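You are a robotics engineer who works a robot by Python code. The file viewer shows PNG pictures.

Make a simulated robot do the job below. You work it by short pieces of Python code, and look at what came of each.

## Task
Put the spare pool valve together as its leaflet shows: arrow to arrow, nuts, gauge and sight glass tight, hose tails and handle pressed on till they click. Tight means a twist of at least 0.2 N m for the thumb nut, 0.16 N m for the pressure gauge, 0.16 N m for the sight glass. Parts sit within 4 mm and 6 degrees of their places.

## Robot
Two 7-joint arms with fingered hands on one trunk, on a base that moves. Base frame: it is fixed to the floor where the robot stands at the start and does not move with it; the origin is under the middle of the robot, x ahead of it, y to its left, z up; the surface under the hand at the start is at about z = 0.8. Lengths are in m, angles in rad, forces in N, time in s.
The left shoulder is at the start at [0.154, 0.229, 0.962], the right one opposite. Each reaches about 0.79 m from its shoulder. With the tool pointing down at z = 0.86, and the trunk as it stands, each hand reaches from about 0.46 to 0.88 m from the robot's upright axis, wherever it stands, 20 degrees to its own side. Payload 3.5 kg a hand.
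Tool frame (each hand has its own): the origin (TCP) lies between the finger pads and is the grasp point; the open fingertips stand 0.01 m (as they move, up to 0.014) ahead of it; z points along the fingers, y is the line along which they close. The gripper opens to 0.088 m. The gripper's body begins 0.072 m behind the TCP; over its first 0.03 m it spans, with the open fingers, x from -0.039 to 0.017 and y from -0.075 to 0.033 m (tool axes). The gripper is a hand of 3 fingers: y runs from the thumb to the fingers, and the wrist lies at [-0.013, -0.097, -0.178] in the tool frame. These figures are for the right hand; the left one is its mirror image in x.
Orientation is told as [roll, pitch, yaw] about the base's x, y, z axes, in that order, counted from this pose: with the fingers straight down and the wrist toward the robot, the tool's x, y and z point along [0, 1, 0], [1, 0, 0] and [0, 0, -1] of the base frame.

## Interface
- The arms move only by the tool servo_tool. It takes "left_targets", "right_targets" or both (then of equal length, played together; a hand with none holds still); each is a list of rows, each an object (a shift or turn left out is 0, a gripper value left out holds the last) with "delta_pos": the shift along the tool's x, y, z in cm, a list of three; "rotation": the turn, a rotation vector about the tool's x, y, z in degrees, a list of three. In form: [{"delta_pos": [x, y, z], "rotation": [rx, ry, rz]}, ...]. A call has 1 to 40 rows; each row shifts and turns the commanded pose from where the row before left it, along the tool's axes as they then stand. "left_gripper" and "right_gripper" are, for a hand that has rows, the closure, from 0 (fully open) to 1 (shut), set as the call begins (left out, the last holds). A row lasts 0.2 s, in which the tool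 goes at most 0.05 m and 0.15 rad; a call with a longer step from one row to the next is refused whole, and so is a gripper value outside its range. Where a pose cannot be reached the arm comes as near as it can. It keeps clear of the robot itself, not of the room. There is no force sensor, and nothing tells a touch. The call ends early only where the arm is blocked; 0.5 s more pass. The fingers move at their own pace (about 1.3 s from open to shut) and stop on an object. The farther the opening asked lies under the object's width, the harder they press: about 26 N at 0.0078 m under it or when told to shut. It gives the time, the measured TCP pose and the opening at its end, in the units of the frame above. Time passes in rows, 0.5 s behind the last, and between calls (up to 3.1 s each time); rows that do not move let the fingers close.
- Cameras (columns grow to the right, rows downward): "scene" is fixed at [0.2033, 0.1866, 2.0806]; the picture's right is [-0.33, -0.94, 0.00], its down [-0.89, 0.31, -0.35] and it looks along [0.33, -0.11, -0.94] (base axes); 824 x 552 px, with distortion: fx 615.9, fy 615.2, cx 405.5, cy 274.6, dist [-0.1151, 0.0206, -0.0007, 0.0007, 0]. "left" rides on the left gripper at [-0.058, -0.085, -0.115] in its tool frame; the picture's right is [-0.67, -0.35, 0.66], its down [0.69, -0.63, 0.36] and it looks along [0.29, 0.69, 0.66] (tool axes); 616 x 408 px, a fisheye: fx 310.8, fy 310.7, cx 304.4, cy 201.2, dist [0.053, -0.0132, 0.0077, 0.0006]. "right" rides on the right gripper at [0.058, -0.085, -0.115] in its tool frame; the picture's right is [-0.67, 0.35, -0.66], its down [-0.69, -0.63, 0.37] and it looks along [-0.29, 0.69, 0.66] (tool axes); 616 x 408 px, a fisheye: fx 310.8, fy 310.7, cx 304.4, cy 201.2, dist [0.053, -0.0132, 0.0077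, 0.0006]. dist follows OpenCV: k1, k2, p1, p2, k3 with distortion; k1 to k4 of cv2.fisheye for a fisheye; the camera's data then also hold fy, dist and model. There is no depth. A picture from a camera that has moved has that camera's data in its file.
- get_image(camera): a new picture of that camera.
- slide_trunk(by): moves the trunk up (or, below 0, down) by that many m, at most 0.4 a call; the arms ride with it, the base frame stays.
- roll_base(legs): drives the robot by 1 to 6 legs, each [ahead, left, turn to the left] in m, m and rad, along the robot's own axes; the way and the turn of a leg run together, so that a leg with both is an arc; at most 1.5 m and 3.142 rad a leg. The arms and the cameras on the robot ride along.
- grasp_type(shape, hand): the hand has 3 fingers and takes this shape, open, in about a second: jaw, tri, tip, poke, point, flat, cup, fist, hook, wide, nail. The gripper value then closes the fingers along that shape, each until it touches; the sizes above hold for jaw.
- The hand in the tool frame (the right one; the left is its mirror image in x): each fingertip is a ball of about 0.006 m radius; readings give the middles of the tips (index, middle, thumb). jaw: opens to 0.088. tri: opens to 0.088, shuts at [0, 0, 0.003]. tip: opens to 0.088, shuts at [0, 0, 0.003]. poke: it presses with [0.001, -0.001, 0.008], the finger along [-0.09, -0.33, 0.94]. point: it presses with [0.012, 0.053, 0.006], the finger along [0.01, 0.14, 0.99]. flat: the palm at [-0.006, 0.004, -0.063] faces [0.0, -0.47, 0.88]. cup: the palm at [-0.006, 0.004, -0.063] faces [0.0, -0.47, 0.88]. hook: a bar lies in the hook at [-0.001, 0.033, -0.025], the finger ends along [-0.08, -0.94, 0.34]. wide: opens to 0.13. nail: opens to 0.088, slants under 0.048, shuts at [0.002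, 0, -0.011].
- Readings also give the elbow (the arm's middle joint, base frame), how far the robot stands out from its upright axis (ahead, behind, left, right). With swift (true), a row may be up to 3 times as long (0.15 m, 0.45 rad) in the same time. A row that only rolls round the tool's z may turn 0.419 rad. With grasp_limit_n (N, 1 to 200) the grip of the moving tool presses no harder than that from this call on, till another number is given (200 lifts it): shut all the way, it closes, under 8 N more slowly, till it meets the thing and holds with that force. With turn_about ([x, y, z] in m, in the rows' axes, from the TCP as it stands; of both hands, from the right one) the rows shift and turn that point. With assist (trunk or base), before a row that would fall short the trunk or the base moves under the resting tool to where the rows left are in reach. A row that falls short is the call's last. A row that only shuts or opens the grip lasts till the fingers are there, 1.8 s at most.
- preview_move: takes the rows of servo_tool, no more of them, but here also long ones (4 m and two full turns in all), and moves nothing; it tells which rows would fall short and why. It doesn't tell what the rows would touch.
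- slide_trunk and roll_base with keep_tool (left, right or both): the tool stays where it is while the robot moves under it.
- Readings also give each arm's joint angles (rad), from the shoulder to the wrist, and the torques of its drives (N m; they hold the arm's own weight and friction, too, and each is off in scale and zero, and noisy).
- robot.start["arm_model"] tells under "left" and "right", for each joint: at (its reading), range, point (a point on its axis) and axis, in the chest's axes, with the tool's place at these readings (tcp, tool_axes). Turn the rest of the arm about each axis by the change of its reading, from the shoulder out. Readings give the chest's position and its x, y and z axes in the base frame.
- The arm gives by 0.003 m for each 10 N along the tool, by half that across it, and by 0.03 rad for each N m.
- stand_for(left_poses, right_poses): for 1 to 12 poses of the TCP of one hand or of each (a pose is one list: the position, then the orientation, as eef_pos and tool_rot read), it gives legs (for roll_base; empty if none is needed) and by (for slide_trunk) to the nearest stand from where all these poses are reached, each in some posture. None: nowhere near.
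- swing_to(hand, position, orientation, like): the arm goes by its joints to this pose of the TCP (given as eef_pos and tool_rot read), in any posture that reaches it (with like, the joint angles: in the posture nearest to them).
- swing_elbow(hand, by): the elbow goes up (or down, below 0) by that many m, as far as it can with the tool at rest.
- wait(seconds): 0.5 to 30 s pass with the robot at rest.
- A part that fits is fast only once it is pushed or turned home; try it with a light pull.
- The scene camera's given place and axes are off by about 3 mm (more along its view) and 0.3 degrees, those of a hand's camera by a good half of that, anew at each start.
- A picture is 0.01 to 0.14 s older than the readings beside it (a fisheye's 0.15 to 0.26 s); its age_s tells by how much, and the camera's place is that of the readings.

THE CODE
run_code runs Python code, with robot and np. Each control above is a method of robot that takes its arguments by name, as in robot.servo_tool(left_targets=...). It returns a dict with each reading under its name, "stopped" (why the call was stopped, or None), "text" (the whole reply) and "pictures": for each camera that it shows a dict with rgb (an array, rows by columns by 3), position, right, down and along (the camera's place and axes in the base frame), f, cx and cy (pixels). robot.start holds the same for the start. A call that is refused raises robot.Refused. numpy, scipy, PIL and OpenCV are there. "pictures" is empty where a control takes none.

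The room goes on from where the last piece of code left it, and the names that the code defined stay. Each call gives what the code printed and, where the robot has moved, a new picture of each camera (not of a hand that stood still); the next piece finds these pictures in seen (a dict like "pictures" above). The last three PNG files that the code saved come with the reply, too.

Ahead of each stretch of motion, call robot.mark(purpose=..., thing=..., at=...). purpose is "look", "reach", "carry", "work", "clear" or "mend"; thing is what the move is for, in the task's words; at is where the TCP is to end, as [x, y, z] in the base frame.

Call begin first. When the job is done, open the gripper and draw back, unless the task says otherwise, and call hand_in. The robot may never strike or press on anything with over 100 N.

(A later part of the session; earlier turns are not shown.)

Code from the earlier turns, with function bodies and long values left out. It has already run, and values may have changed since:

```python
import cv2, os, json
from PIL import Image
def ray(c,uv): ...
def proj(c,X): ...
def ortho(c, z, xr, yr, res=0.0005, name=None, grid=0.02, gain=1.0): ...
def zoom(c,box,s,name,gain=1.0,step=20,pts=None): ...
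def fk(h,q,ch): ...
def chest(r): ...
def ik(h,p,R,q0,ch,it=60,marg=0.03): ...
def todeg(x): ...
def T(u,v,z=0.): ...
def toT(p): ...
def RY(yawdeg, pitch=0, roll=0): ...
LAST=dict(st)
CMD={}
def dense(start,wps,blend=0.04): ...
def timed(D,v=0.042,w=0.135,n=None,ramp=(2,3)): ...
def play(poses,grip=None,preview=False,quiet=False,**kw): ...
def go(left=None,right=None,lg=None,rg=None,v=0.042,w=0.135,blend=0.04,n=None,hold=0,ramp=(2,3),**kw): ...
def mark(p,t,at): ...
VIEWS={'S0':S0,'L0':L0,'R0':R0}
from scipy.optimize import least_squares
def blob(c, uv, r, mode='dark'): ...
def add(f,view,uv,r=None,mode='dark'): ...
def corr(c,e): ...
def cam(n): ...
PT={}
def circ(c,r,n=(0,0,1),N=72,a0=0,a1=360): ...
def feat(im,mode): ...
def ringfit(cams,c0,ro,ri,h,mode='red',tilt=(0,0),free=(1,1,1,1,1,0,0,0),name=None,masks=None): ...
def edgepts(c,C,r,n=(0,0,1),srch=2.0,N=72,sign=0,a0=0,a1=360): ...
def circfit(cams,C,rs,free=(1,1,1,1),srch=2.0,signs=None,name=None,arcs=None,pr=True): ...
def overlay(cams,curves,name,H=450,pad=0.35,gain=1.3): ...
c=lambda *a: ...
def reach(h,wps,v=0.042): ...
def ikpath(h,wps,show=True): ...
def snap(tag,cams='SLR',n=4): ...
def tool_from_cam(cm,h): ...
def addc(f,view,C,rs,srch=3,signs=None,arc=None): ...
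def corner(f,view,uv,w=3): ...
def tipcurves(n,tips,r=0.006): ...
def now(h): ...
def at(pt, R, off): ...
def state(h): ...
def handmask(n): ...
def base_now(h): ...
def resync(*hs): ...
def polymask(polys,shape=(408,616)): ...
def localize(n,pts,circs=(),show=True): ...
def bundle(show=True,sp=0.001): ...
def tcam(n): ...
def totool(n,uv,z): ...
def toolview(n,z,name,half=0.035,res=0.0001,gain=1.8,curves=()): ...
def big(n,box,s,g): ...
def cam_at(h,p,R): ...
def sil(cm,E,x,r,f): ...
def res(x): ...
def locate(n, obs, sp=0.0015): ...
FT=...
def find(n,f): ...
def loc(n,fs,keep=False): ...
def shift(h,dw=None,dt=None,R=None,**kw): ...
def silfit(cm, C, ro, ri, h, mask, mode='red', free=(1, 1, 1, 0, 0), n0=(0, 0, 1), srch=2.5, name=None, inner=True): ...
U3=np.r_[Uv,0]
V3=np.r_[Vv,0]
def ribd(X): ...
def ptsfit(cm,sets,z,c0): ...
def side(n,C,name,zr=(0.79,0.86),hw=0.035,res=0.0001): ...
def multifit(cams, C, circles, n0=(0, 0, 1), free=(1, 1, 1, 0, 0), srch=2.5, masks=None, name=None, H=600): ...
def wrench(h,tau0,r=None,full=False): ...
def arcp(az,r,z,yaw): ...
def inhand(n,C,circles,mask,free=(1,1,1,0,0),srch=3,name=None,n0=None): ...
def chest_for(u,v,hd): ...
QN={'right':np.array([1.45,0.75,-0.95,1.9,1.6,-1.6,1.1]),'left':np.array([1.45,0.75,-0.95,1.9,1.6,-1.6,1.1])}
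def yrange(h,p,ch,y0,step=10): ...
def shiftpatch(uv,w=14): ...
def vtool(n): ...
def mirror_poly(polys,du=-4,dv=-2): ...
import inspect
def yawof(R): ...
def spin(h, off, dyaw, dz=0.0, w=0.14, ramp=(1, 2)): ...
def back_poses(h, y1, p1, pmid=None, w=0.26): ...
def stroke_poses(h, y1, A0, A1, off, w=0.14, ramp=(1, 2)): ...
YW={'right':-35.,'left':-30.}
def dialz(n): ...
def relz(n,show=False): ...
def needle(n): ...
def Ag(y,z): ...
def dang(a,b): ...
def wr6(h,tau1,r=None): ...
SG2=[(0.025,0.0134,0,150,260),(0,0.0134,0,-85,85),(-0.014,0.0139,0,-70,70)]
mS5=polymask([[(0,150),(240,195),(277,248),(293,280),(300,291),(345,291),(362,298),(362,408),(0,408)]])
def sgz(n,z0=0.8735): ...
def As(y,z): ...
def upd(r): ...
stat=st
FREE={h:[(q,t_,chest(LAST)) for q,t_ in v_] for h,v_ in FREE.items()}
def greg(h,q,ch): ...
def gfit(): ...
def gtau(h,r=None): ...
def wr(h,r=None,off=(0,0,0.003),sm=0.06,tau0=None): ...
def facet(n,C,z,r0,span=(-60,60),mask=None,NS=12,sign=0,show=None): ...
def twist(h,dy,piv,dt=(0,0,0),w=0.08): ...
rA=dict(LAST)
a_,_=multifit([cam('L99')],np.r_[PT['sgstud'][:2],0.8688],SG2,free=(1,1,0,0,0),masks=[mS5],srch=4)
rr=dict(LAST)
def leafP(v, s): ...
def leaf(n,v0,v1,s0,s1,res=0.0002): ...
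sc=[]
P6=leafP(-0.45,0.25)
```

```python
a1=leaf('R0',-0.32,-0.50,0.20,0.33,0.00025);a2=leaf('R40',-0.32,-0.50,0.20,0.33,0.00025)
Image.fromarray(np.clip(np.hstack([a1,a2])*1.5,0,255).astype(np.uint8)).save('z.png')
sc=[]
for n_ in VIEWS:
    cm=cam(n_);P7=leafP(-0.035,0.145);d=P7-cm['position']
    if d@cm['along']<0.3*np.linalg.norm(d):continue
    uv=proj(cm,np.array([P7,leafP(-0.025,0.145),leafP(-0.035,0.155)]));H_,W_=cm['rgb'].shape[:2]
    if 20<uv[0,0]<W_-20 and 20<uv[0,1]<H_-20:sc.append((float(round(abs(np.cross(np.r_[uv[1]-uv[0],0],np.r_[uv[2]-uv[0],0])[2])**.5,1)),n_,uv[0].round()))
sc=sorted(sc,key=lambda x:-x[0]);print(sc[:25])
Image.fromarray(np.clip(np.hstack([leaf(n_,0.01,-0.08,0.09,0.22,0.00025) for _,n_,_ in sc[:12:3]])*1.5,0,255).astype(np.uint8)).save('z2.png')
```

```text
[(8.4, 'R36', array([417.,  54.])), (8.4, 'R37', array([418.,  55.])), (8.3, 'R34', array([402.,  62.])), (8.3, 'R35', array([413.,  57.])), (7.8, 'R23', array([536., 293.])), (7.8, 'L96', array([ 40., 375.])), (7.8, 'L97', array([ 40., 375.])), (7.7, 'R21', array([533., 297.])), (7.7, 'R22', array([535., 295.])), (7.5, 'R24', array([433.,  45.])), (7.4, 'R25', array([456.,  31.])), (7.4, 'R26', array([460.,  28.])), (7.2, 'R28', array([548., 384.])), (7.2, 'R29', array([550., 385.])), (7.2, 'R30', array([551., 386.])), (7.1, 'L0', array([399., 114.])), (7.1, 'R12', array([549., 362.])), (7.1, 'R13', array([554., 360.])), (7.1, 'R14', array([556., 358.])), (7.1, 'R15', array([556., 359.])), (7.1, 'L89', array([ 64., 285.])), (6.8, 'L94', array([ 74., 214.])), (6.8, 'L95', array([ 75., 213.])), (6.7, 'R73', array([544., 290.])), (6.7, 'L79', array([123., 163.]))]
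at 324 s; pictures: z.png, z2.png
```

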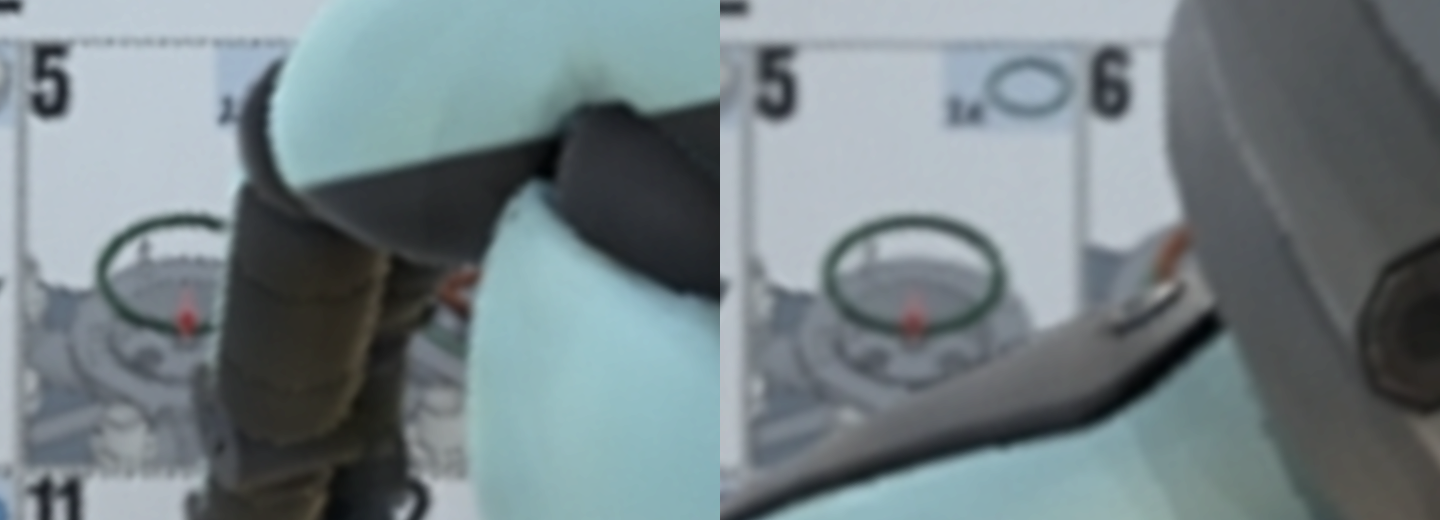

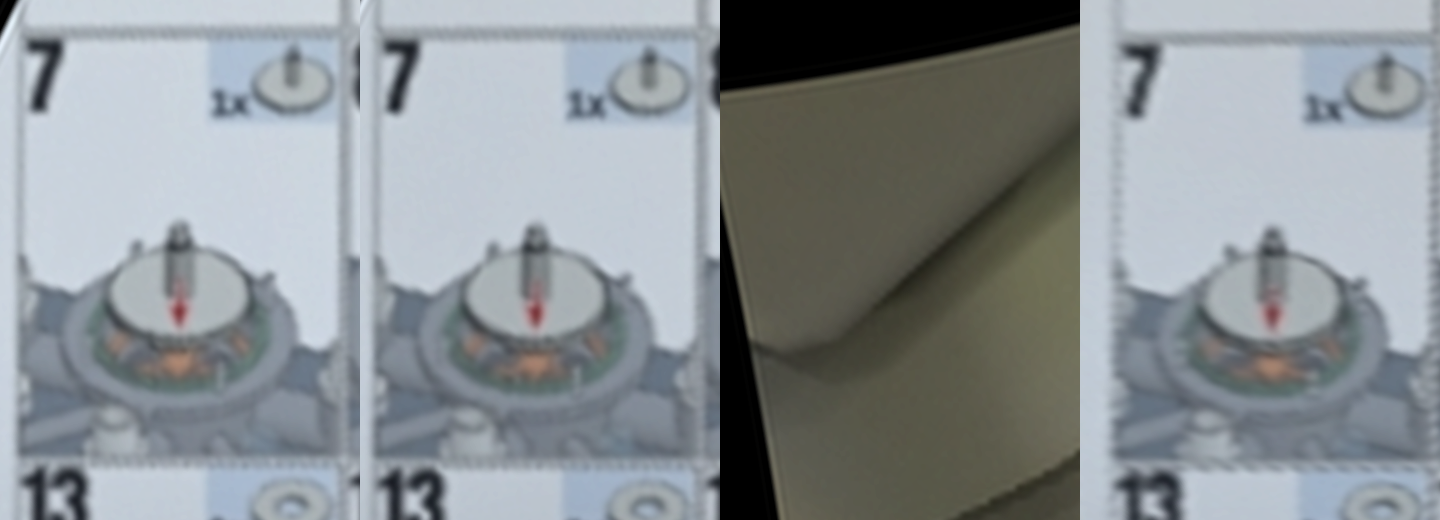

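```python
sc=[]
for n_ in VIEWS:
    cm=cam(n_);P6=leafP(-0.45,0.262);d=P6-cm['position']
    if d@cm['along']<0.3*np.linalg.norm(d):continue
    uv=proj(cm,np.array([P6,leafP(-0.44,0.262),leafP(-0.45,0.272)]));H_,W_=cm['rgb'].shape[:2]
    if 15<uv[0,0]<W_-15 and 15<uv[0,1]<H_-15:
        im=leaf(n_,-0.42,-0.48,0.24,0.285,0.001).astype(float);o=((im[...,0]-im[...,2])>0.35*im.mean(2)).mean()
        if 0.1<o<0.5:sc.append((float(round(np.linalg.svd(np.c_[uv[1]-uv[0],uv[2]-uv[0]])[1].prod()**.5,1)),n_))
sc=sorted(sc,key=lambda x:-x[0]);print(sc)
pick=[];seenres=set()
for s_,n_ in sc:
    if (s_,n_[0]) not in seenres:seenres.add((s_,n_[0]));pick.append(n_)
ims=[leaf(n_,-0.41,-0.49,0.22,0.30,0.0002).astype(float) for n_ in pick[:6]];ims=[np.clip(i_*230/np.percentile(i_,97),0,255) for i_ in ims]
Image.fromarray(np.vstack([np.hstack(ims[:3]),np.hstack(ims[3:6])]).astype(np.uint8)).save('z.png');print(pick[:6])
```

```text
[(5.6, 'R1'), (4.7, 'S0'), (4.7, 'S1'), (4.7, 'S4'), (4.7, 'R4'), (4.7, 'R5'), (4.7, 'R6'), (4.7, 'R7'), (4.7, 'S12'), (4.7, 'S13'), (4.7, 'S21'), (4.7, 'S27'), (4.7, 'S31'), (4.7, 'S34'), (4.7, 'S40'), (4.7, 'S44'), (4.7, 'S48'), (4.7, 'S49'), (4.7, 'S54'), (4.7, 'S79'), (4.7, 'S99'), (4.6, 'R8'), (4.4, 'L89'), (4.3, 'L96'), (4.3, 'L97'), (4.3, 'L98'), (4.3, 'L99')]
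['R1', 'S0', 'R4', 'R8', 'L89', 'L96']
at 324 s; pictures: z.png
```

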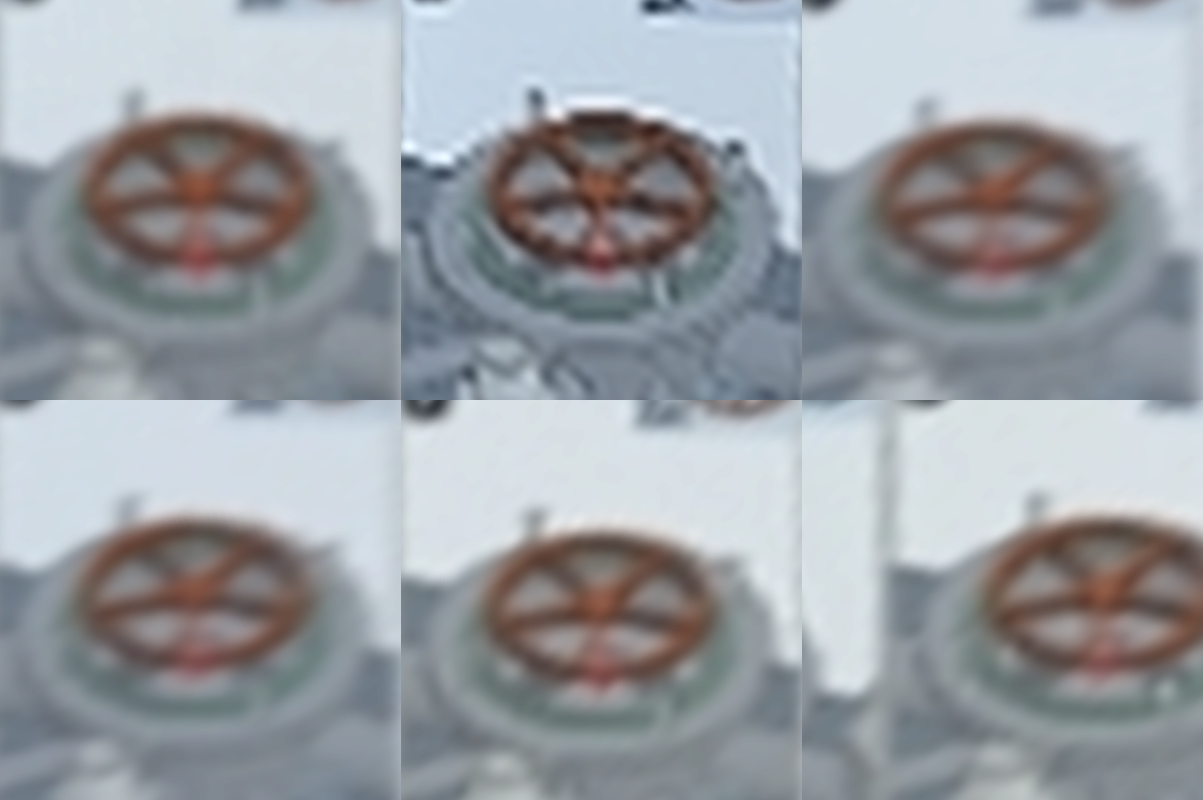

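```python
VCN=np.mean([PT['h%d'%i] for i in range(5)],0);print(VCN,toT(VCN))
good=['L83','L85','L87','L88','R55','R57','R60','R63','L79','L80']
ims=[]
for n_ in ['L83','L87','R55','L79']:
    im=ortho(cam(n_),0.887,(VCN[0]-0.095,VCN[0]+0.095),(VCN[1]-0.095,VCN[1]+0.095),0.0003,grid=0,gain=1.6);ims.append(im)
Image.fromarray(np.vstack([np.hstack(ims[:2]),np.hstack(ims[2:])])).save('z.png')
```

```text
[0.5232 0.0804 0.8507] [-0.0049 -0.0023  0.8507]
at 324 s; pictures: z.png
```

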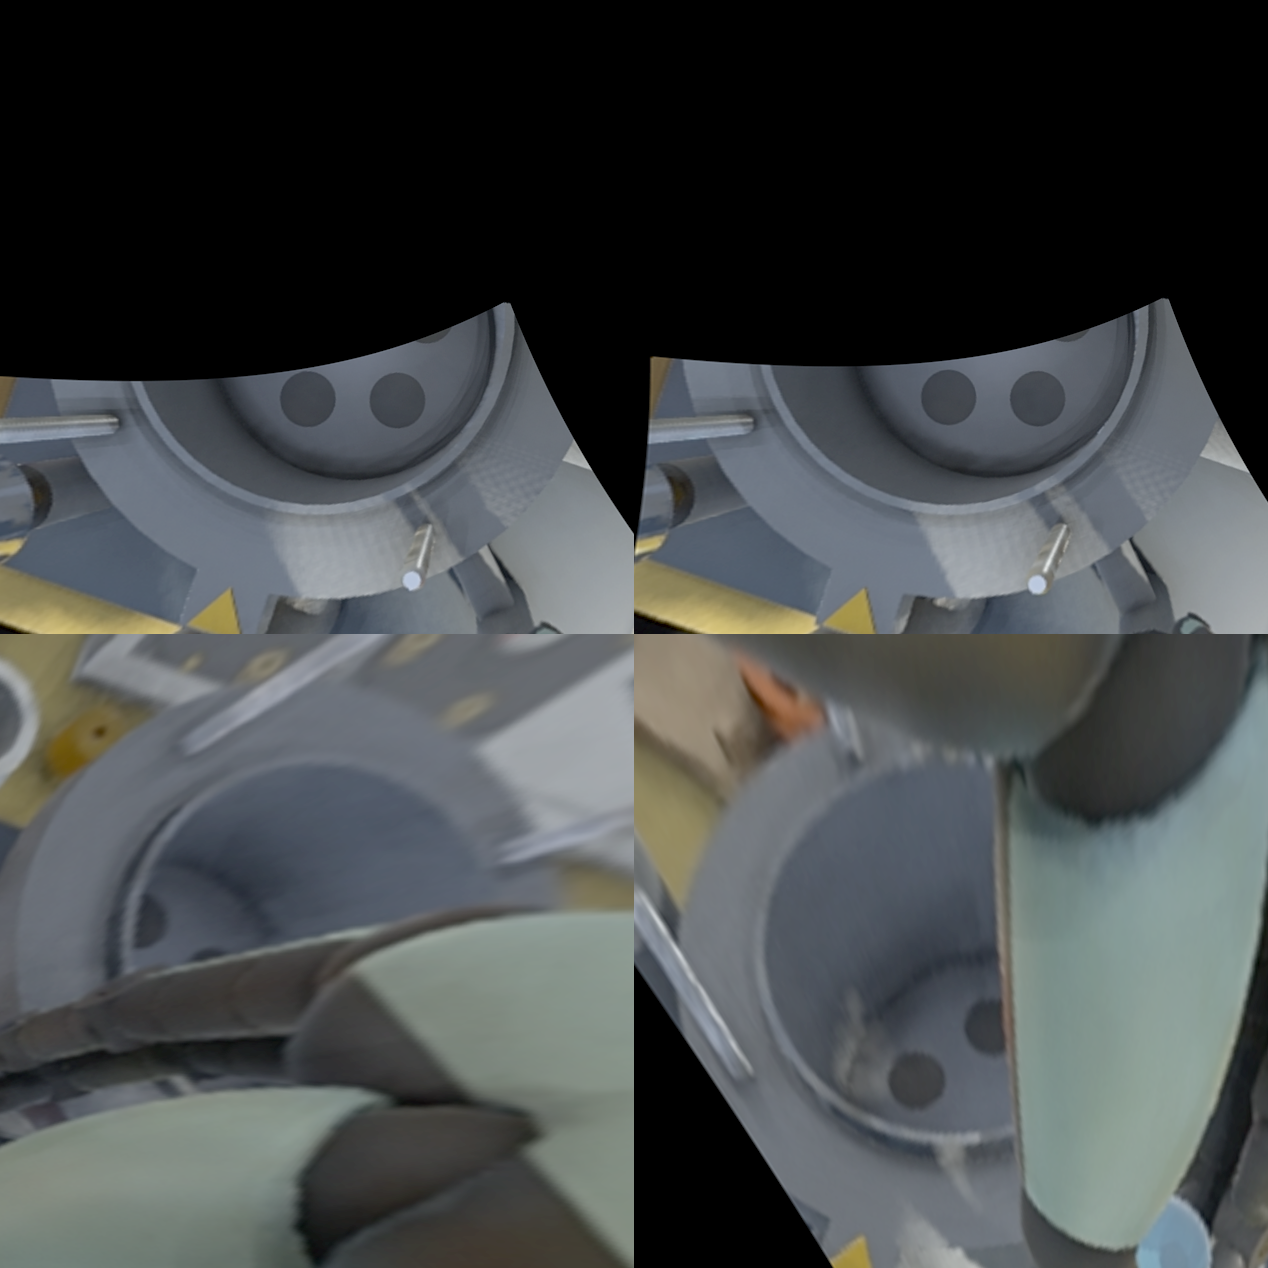

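```python
cs=[cam(n_) for n_ in['L83','L87','R55','L79','S54']]
xl=circfit(cs,np.r_[VCN[:2],0.887],[0.0565],free=(1,1,1,1),srch=3,signs=[1],name='o.png')
xo=circfit(cs[:2],xl[:3],[0.0595],free=(0,0,0,1),srch=3,signs=[-1])
xf=circfit(cs,np.r_[xl[:2],0.883],[0.087],free=(0,0,1,1),srch=3)
Dv=VIEWS
gcams=[n_ for n_ in VIEWS if n_[0]!='S' and (lambda cm:(T(0.26,0.32,0.82)-cm['position'])@cm['along']>0.5*np.linalg.norm(T(0.26,0.32,0.82)-cm['position']))(cam(n_))]
for n_ in gcams:
    uv=proj(cam(n_),T(0.26,0.32,0.82))
    if 30<uv[0]<586 and 30<uv[1]<378:print(n_,uv.round(),round(np.linalg.norm(T(0.26,0.32,0.82)-cam(n_)['position']),2),end='; ')
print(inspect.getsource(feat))
```

```text
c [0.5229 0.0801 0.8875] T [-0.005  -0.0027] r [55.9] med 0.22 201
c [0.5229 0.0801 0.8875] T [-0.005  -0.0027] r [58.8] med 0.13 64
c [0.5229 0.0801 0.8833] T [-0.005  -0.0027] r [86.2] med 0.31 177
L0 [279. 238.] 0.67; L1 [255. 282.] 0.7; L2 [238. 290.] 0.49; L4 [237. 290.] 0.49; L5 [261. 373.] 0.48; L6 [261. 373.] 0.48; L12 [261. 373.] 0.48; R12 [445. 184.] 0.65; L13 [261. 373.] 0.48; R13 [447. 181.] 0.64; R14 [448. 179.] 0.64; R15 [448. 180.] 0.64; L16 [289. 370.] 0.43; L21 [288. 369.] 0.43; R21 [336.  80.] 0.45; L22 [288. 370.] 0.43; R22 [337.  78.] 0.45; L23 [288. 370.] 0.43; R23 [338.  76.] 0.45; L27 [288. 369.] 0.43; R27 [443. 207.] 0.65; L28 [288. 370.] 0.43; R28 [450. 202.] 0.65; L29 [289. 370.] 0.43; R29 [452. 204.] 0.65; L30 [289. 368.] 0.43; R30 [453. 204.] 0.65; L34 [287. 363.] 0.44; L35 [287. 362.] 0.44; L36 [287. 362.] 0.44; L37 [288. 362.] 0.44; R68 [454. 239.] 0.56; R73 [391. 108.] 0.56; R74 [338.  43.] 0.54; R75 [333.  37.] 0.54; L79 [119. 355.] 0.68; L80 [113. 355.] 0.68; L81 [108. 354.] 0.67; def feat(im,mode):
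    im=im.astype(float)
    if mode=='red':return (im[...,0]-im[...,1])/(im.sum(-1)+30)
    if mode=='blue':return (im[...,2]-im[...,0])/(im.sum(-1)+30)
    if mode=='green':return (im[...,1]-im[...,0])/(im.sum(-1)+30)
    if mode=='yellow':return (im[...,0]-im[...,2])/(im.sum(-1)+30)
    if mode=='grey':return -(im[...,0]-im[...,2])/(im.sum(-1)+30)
at 324 s; pictures: o.png
```

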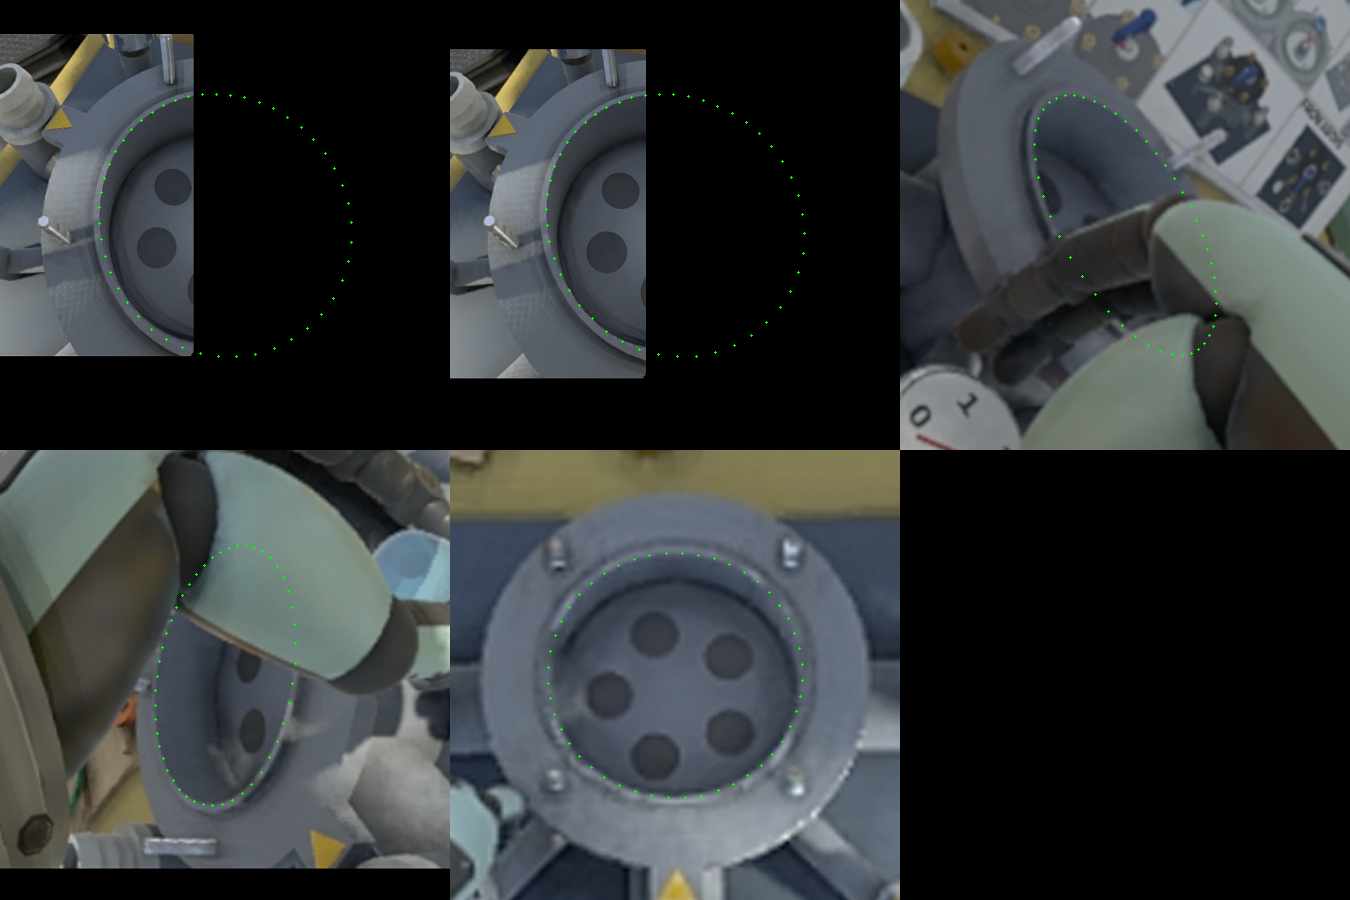

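```python
PT['bore']=xl[:3];FT['bore']=('circ',[0.0559],[1])
gc=[cam(n_) for n_ in['S79','R21','R74','R75','L16','L34']]
overlay(gc,[circ(T(0.26,0.32,0.82),0.064)],'o2.png',400,0.2,1.5)
cg,ng,dg=ringfit([cam(n_) for n_ in['S79','R21','R75']],T(0.26,0.32,0.819),0.067,0.06,0.005,mode='green',free=(1,1,1,0,0,1,1,1),name='o.png')
```

```text
c [0.8701 0.2918 0.8202] T [0.256  0.3092] tilt u,v [0. 0.] ro,ri,h [67.3 57.1  6.2] rms 0.22
at 324 s; pictures: o2.png, o.png
```

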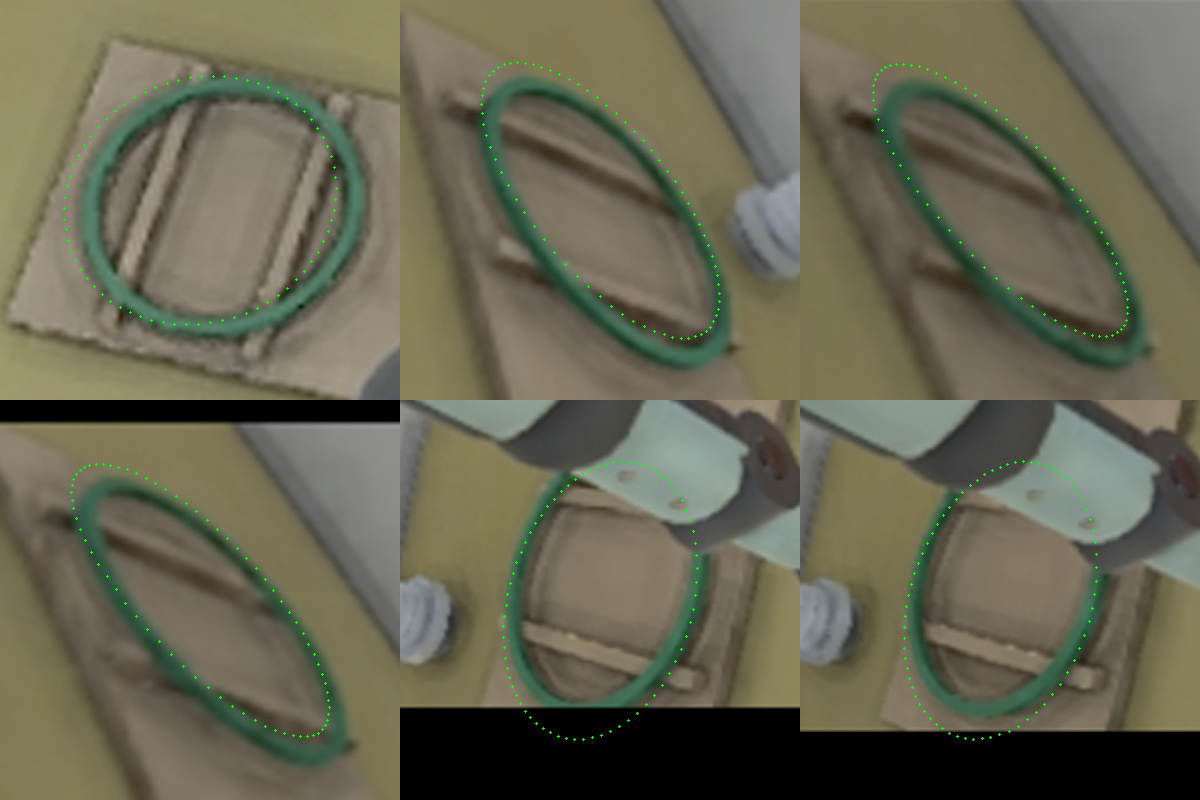

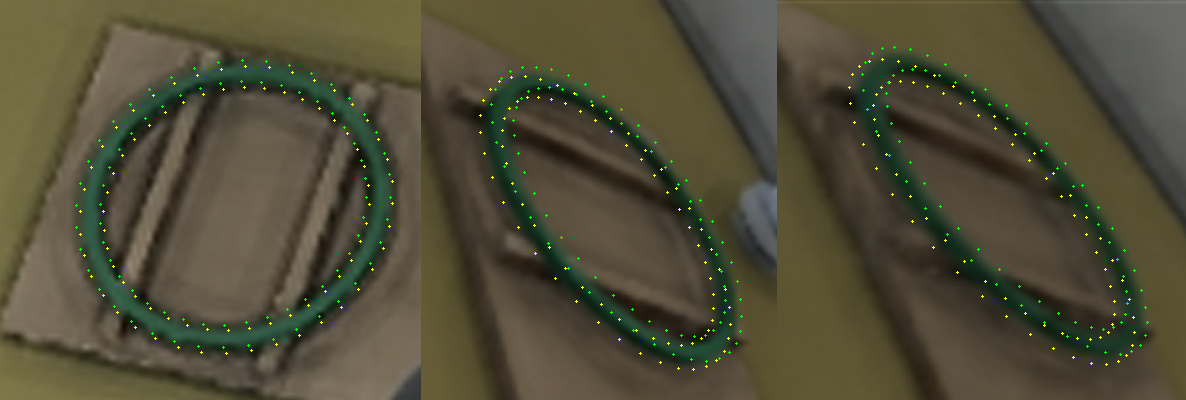

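```python
def orthoT(n,z,ur,vr,res=0.0003,gain=1.3,grid=0.02):
    us=np.arange(ur[1],ur[0],-res);vs=np.arange(vr[1],vr[0],-res);o=T(0,0,z)
    P=o+us[:,None,None]*U3+vs[None,:,None]*V3;uv=proj(cam(n),P.reshape(-1,3)).reshape(len(us),len(vs),2).astype('f')
    im=cv2.remap(VIEWS[n]['rgb'],uv[...,0],uv[...,1],cv2.INTER_CUBIC);im=np.clip(255*(im/255.)**(1/gain),0,255).astype(np.uint8)
    if grid:
        for u in np.arange(np.ceil(ur[0]/grid)*grid,ur[1],grid):
            r=int(round((ur[1]-u)/res));cv2.putText(im,'%.2f'%u,(2,r+4),0,0.4,(255,255,0),1)
            for v in np.arange(np.ceil(vr[0]/grid)*grid,vr[1],grid):cv2.circle(im,(int(round((vr[1]-v)/res)),r),1,(255,255,0),-1)
        for v in np.arange(np.ceil(vr[0]/grid)*grid,vr[1],grid):cv2.putText(im,'%.2f'%v,(int(round((vr[1]-v)/res))-14,12),0,0.4,(255,255,0),1)
    return im
Image.fromarray(orthoT('S79',0.819,(0.13,0.35),(0.06,0.41))).save('z.png')
ch=chest(LAST);RR=0.0623
for y_ in(10,0,-20,-70,-90,-110,-160,-180):
    pv=at(np.r_[PT['bore'][:2],0.89],RY(y_),[0,RR,0.004]);q,e=ik('left',pv,RY(y_),QN['left'],ch,200);print('valve',y_,'%.4f'%e,q.round(2),toT(fk('left',q,ch)[2][3]).round(2))
for y_ in(20,-15,-60,-105):
    pv=at(cg,RY(y_),[0,RR,0.004]);q,e=ik('left',pv,RY(y_),QN['left'],ch,200);print('ring',y_,'%.4f'%e,q.round(2),toT(fk('left',q,ch)[2][3]).round(2))
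```

```text
valve 10 0.0000 [ 2.74  0.4  -2.34  2.09  2.15 -1.14  2.91] [-0.13  0.14  1.31]
valve 0 0.0000 [ 2.66  0.53 -2.26  2.21  1.94 -1.23  2.95] [-0.09  0.16  1.31]
valve -20 0.0000 [ 1.78  0.94 -1.39  2.41  1.88 -2.25  2.97] [0.07 0.25 1.11]
valve -70 0.0000 [ 1.12  1.35 -0.76  2.47  1.5  -1.45  1.31] [0.06 0.42 1.05]
valve -90 0.0000 [ 0.98  1.38 -0.61  2.31  1.74 -1.25  0.63] [0.05 0.44 1.04]
valve -110 0.0001 [ 0.98  1.31 -0.58  2.1   2.06 -1.32  0.07] [0.05 0.43 1.02]
valve -160 0.0002 [ 1.29  0.98 -0.75  1.5   2.66 -2.03 -0.62] [0.07 0.31 1.01]
valve -180 0.0049 [ 1.44  0.86 -0.89  1.29  2.83 -2.29 -0.8 ] [0.07 0.26 1.03]
ring 20 0.0000 [ 0.85  1.79 -0.94  2.1   1.36 -1.52  2.33] [0.   0.51 1.12]
ring -15 0.0000 [ 0.55  2.09 -0.92  2.09  1.01 -0.58  1.61] [-0.04  0.52  1.19]
ring -60 0.0001 [ 1.33  2.01 -1.74  1.65  2.83 -0.59 -0.99] [-0.04  0.54  1.16]
ring -105 0.0000 [ 0.67  1.46 -0.45  0.83  2.77 -1.86 -1.1 ] [0.02 0.48 1.03]
at 324 s; pictures: z.png
```

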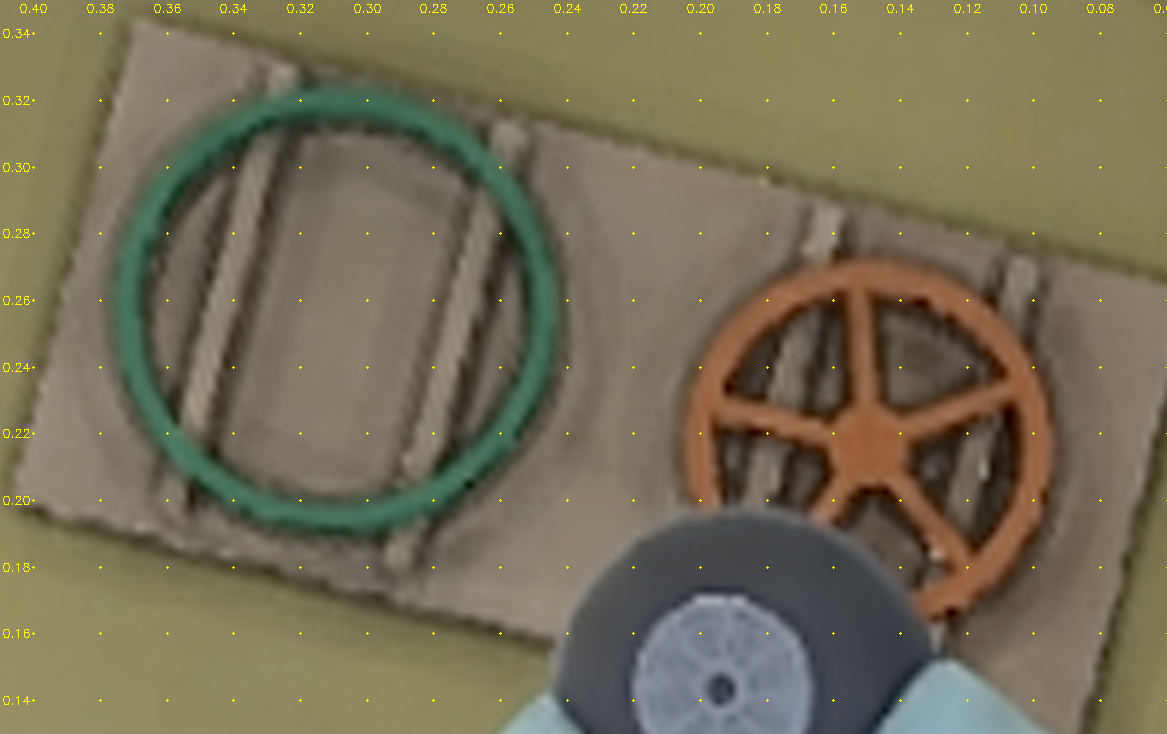

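```python
resync('left');cp,cR_=CMD['left']
ph=at(cg,RY(-15),[0.001,RR,0.004])+[0,0,0.03]
wL=[(cp+[0,0,0.10],None),(T(0.10,0.06,0.985),RY(-55)),(ph+[0,0,0.05],RY(-15)),(ph,RY(-15))]
reach('left',wL);ikpath('left',wL)
poses=timed(dense(CMD['left'],wL,0.04),0.042,0.135,None,(2,5));print(len(poses),[round(p_[2],3) for p_,_ in poses[:8]])
```

```text
every row is in reach
[-0.102 -0.102  0.967] e 0.0002 [ 1.75  0.85 -1.1   2.08  1.66 -1.55  1.43] elb [0.06 0.23 1.11]
[0.1   0.06  0.985] e 0.0002 [ 1.49  1.53 -0.94  2.1   1.8  -1.39  1.15] elb [0.05 0.43 1.13]
[0.196 0.324 0.904] e 0.0002 [ 1.1   2.2  -1.22  2.12  1.47 -0.76  1.24] elb [-0.08  0.55  1.2 ]
[0.196 0.324 0.854] e 0.0000 [ 1.05  2.12 -1.31  2.12  1.21 -0.68  1.42] elb [-0.06  0.54  1.19]
20 [np.float64(0.881), np.float64(0.908), np.float64(0.949), np.float64(0.97), np.float64(0.973), np.float64(0.975), np.float64(0.978), np.float64(0.981)]
at 324 s; pictures: scene
```

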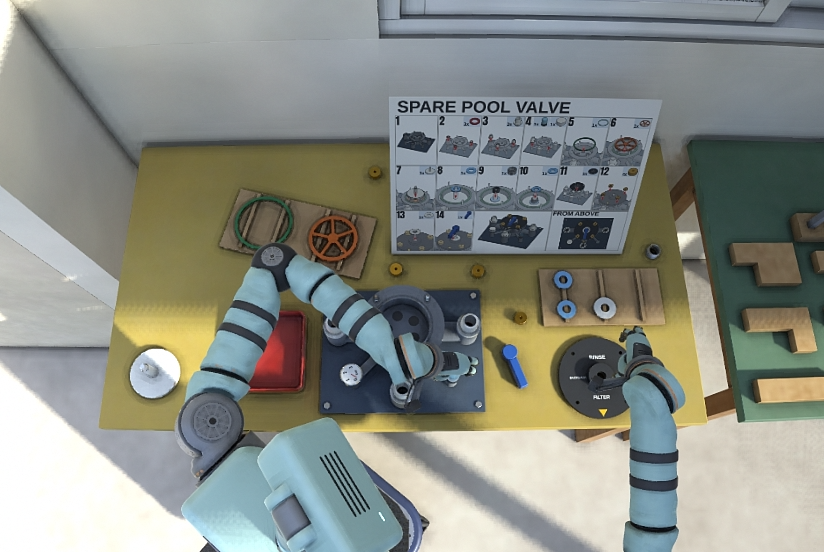

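```python
mark('clear','sight glass',cp+[0,0,0.07])
go(left=[(cp+[0,0,0.07],None)],ramp=(2,1),quiet=True)
mark('reach','green ring',ph)
go(left=[(cp+[0,0,0.105],None)]+wL[1:],lg=0.72,ramp=(1,5));YW['left']=-15.
upd(robot.wait(seconds=0.5));snap('100','SL')
zoom(cam('L100'),(150,60,500,380),3.5,'z.png',1.5,pts=proj(cam('L100'),circ(cg,RR,N=60)))
```

```text
t 330.1 stopped None
left p [0.8163 0.3253 0.855 ] T [0.1943 0.3237] rpyT [ -0.1  -0.1 -15.1] dev mm [-1.4 -0.2  0.8] deg [-0.13  0.02 -0.1 ] w 0.024
   q [ 1.018  2.138 -1.267  2.138  1.211 -0.677  1.424] elb [0.6409, 0.6139, 1.1927] tau [4.44, 8.6, 4.27, -2.45, -0.2, 0.15, 0.22]
at 331 s; pictures: scene, left, z.png
```

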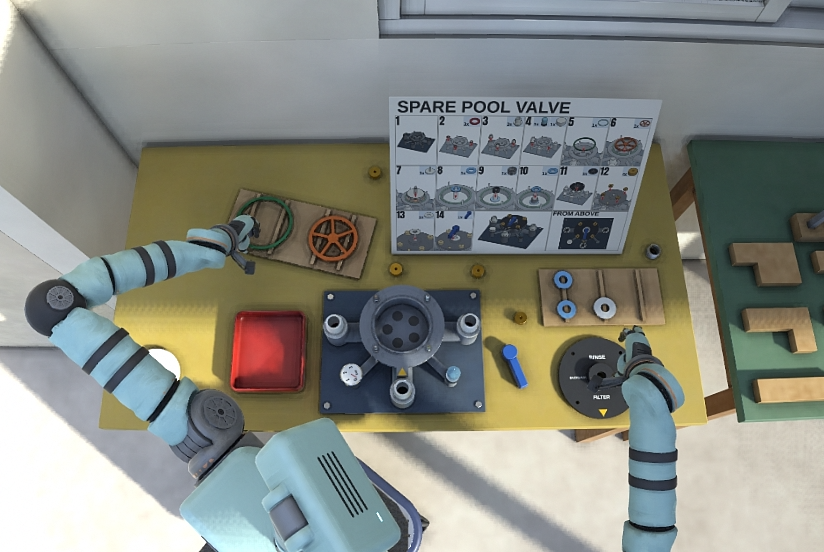

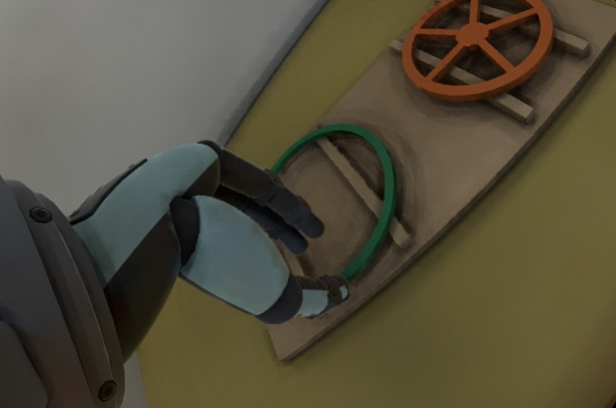

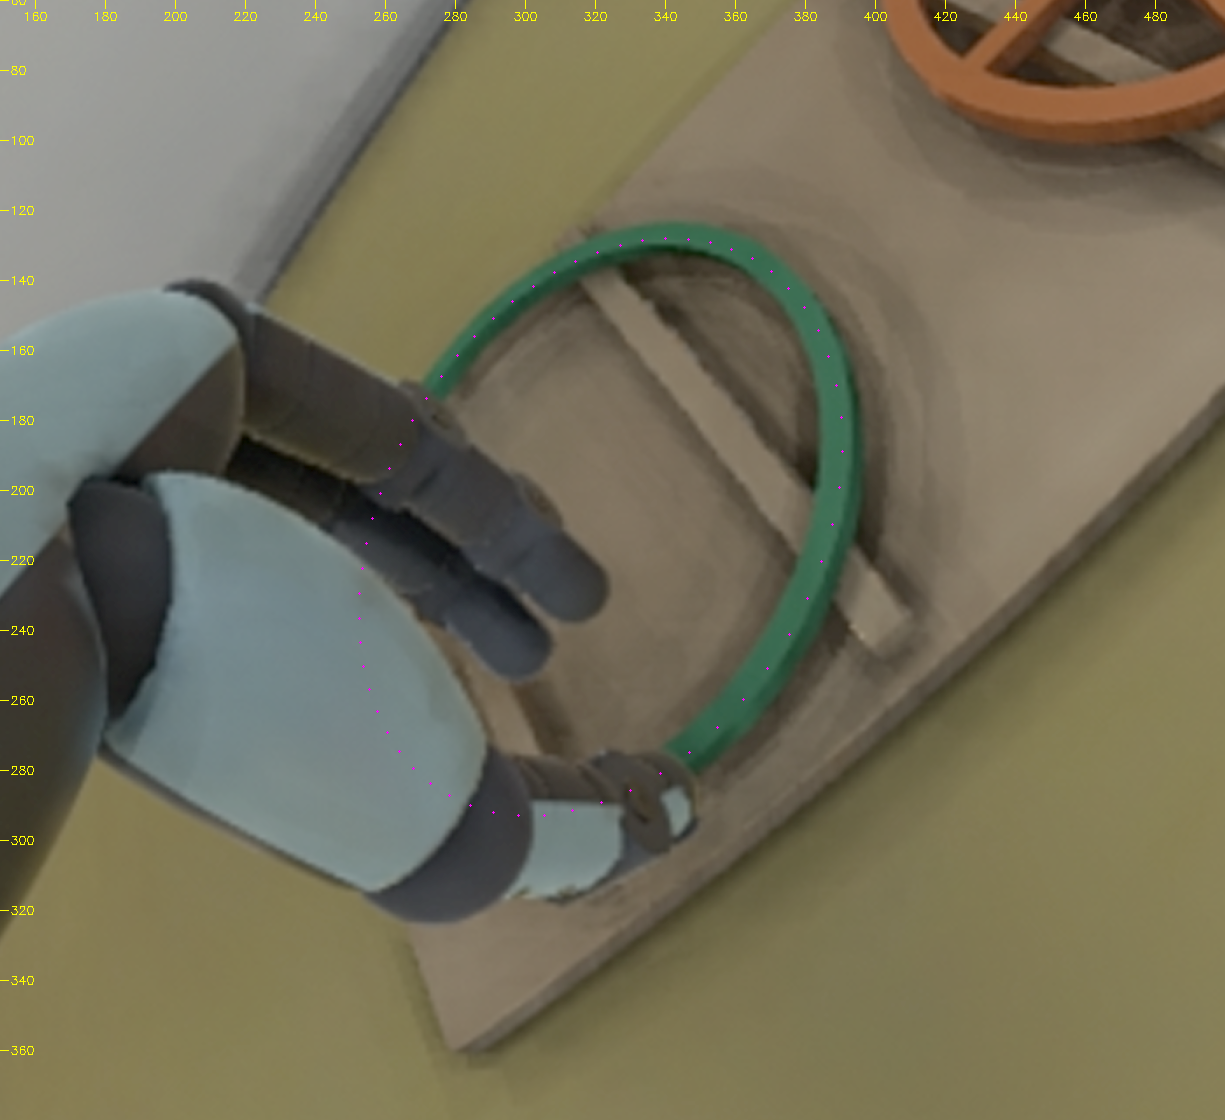

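```python
def genfit(cams,x0,model,fr,masks=None,srch=2.5,name=None,H=700,prior=None,chan=None):
    # model(x)->(C,n,[(dz,r,sign,a0,a1)]) ; angles counted from the side facing the camera
    x=np.array(x0,float);fr=np.array(fr,bool)
    for it in range(5):
        C,n,circles=model(x);E=[]
        for j,cm in enumerate(cams):
            dv=np.array(cm['position'])-C;e1=np.cross([0,1,0],n);e1/=np.linalg.norm(e1);e2=np.cross(n,e1);az=np.degrees(np.arctan2(dv@e2,dv@e1))
            for i,(dz,r,sg,a0,a1) in enumerate(circles):
                e=edgepts(cm,C+dz*n,r,n,srch if it<2 else min(srch,1.3),max(8,int((a1-a0)/3)),sg,az+a0,az+a1)
                if len(e) and masks and masks[j] is not None:
                    ei=np.round(e).astype(int);e=e[masks[j][ei[:,1],ei[:,0]]>0]
                if len(e):E.append((np.array(cm['position']),ray(cm,e),i,np.linalg.norm(dv)/cm['f']))
        def res(y):
            z=x.copy();z[fr]=y;C,n,circles=model(z);o=[]
            for p,d,i,px in E:
                dz,r=circles[i][:2];cc=C+dz*n;t=((cc-p)@n)/(d@n);q=p+d*t[:,None]-cc;rad=np.linalg.norm(q,axis=1);rh=q/rad[:,None]
                tg=np.cross(n,rh);m=np.cross(d,tg);m/=np.linalg.norm(m,axis=1,keepdims=True)
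                o.append((rad-r)*np.abs((rh*m).sum(1))/px)
            return np.concatenate(o)
        s=least_squares(res,x[fr],x_scale=1e-3,loss='cauchy',f_scale=0.35);x[fr]=s.x
    C,n,circles=model(x);print('fit',C.round(4),'T',toT(C)[:2],n.round(3),(x[5:]*1e3).round(1),'med',np.median(np.abs(s.fun)).round(2),len(s.fun))
    if name:overlay(cams,[circ(C+dz*n,r,n,72) for dz,r,*_ in circles],name,H,0.08,1.6)
    return x
def nof(x):n=np.r_[x[3:5]/0.05,1];return n/np.linalg.norm(n)
def mring(x):
    ro,ri,h=x[5:8];return x[:3],nof(x),[(h/2,ro,0,100,260),(-h/2,ro,0,-70,70),(h/2,ri,0,-70,70),(-h/2,ri,0,110,250)]
def greenness(n):
    cm=dict(cam(n));return cm
mH=polymask([[(0,120),(215,135),(275,165),(330,215),(328,245),(312,258),(300,268),(345,270),(353,290),(350,305),(280,330),(0,408)]])
xg=genfit([cam('L100'),cam('S79')],np.r_[cg,0,0,0.0655,0.0595,0.005],mring,[1,1,1,0,0,1,1,1],masks=[mH,None],name='o.png')
p,R=vtool('L100');print('ring in tool',R.T@(xg[:3]-p),p)
xs=genfit([cam('L100'),cam('S100')],np.r_[T(0.2155,0.148,0.82),0,0,0.055,0.047,0.006],mring,[1,1,1,0,0,1,1,1],name='o2.png')
```

```text
fit [0.8644 0.2922 0.825 ] T [0.2504 0.3078] [0. 0. 1.] [62.5 56.7  4.2] med 0.3 249
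ring in tool [-0.0005  0.0576  0.0264] [0.8168 0.3249 0.8511]
fit [0.7806 0.1534 0.8194] T [0.2156 0.1494] [0. 0. 1.] [54.1 47.1  6.6] med 0.17 308
at 331 s; pictures: o.png, o2.png
```

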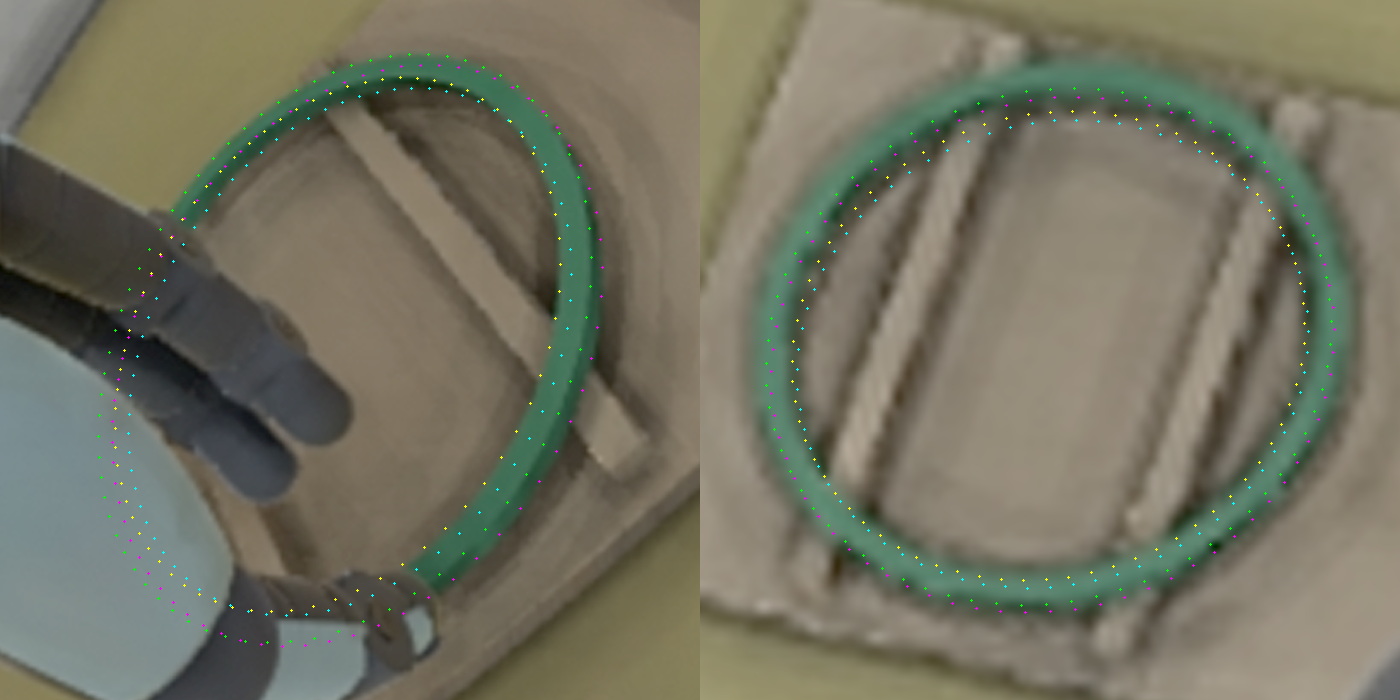

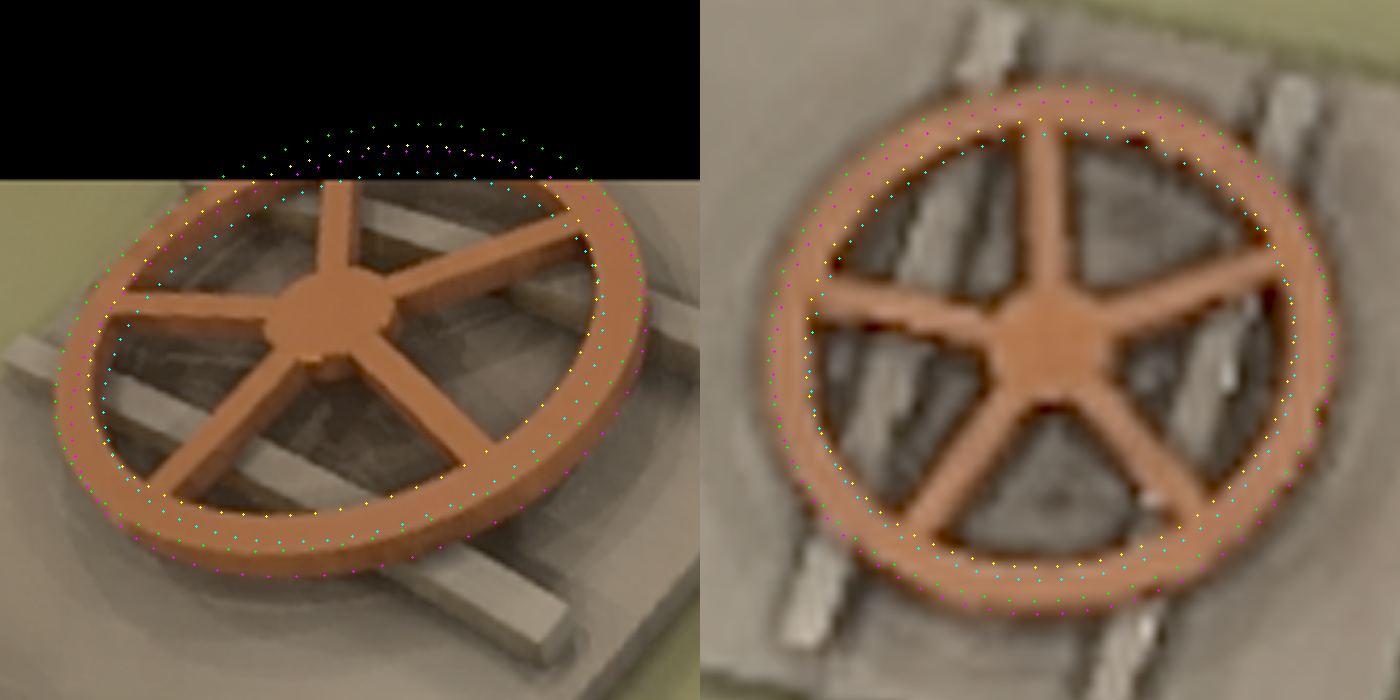

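```python
def chan(n,w):
    cm=dict(cam(n));f=cm['rgb'].astype('f')@np.array(w,'f');cm['rgb']=np.repeat(f[...,None],3,2);return cm
def mring(x,s=1):
    ro,ri,h=x[5:8];return x[:3],nof(x),[(h/2,ro,s,100,260),(-h/2,ro,s,-70,70),(h/2,ri,-s,-70,70),(-h/2,ri,-s,110,250)]
W_G=[2.0,-1.2,0]
xg=genfit([chan('L100',W_G),chan('S79',W_G)],np.r_[cg[:2],0.8188,0,0,0.0655,0.0595,0.005],mring,[1,1,0,0,0,1,1,0],masks=[mH,None],srch=3)
xg=genfit([chan('L100',W_G),chan('S79',W_G)],xg,mring,[1,1,1,0,0,1,1,1],masks=[mH,None],srch=1.5)
overlay([cam('L100'),cam('S79')],[circ(xg[:3]+[0,0,dz],r,N=72) for dz,r,*_ in mring(xg)[2]],'o.png',700,0.08,1.6)
p,R=vtool('L100');print('ring in tool',R.T@(xg[:3]-p),p)
```

```text
fit [0.8711 0.2916 0.8188] T [0.257  0.3093] [0. 0. 1.] [65.6 59.6  5. ] med 0.35 239
fit [0.8709 0.2917 0.819 ] T [0.2568 0.3094] [0. 0. 1.] [65.8 59.3  4.2] med 0.32 241
ring in tool [0.0027 0.0633 0.0323] [0.8168 0.3249 0.8511]
at 331 s; pictures: o.png
```

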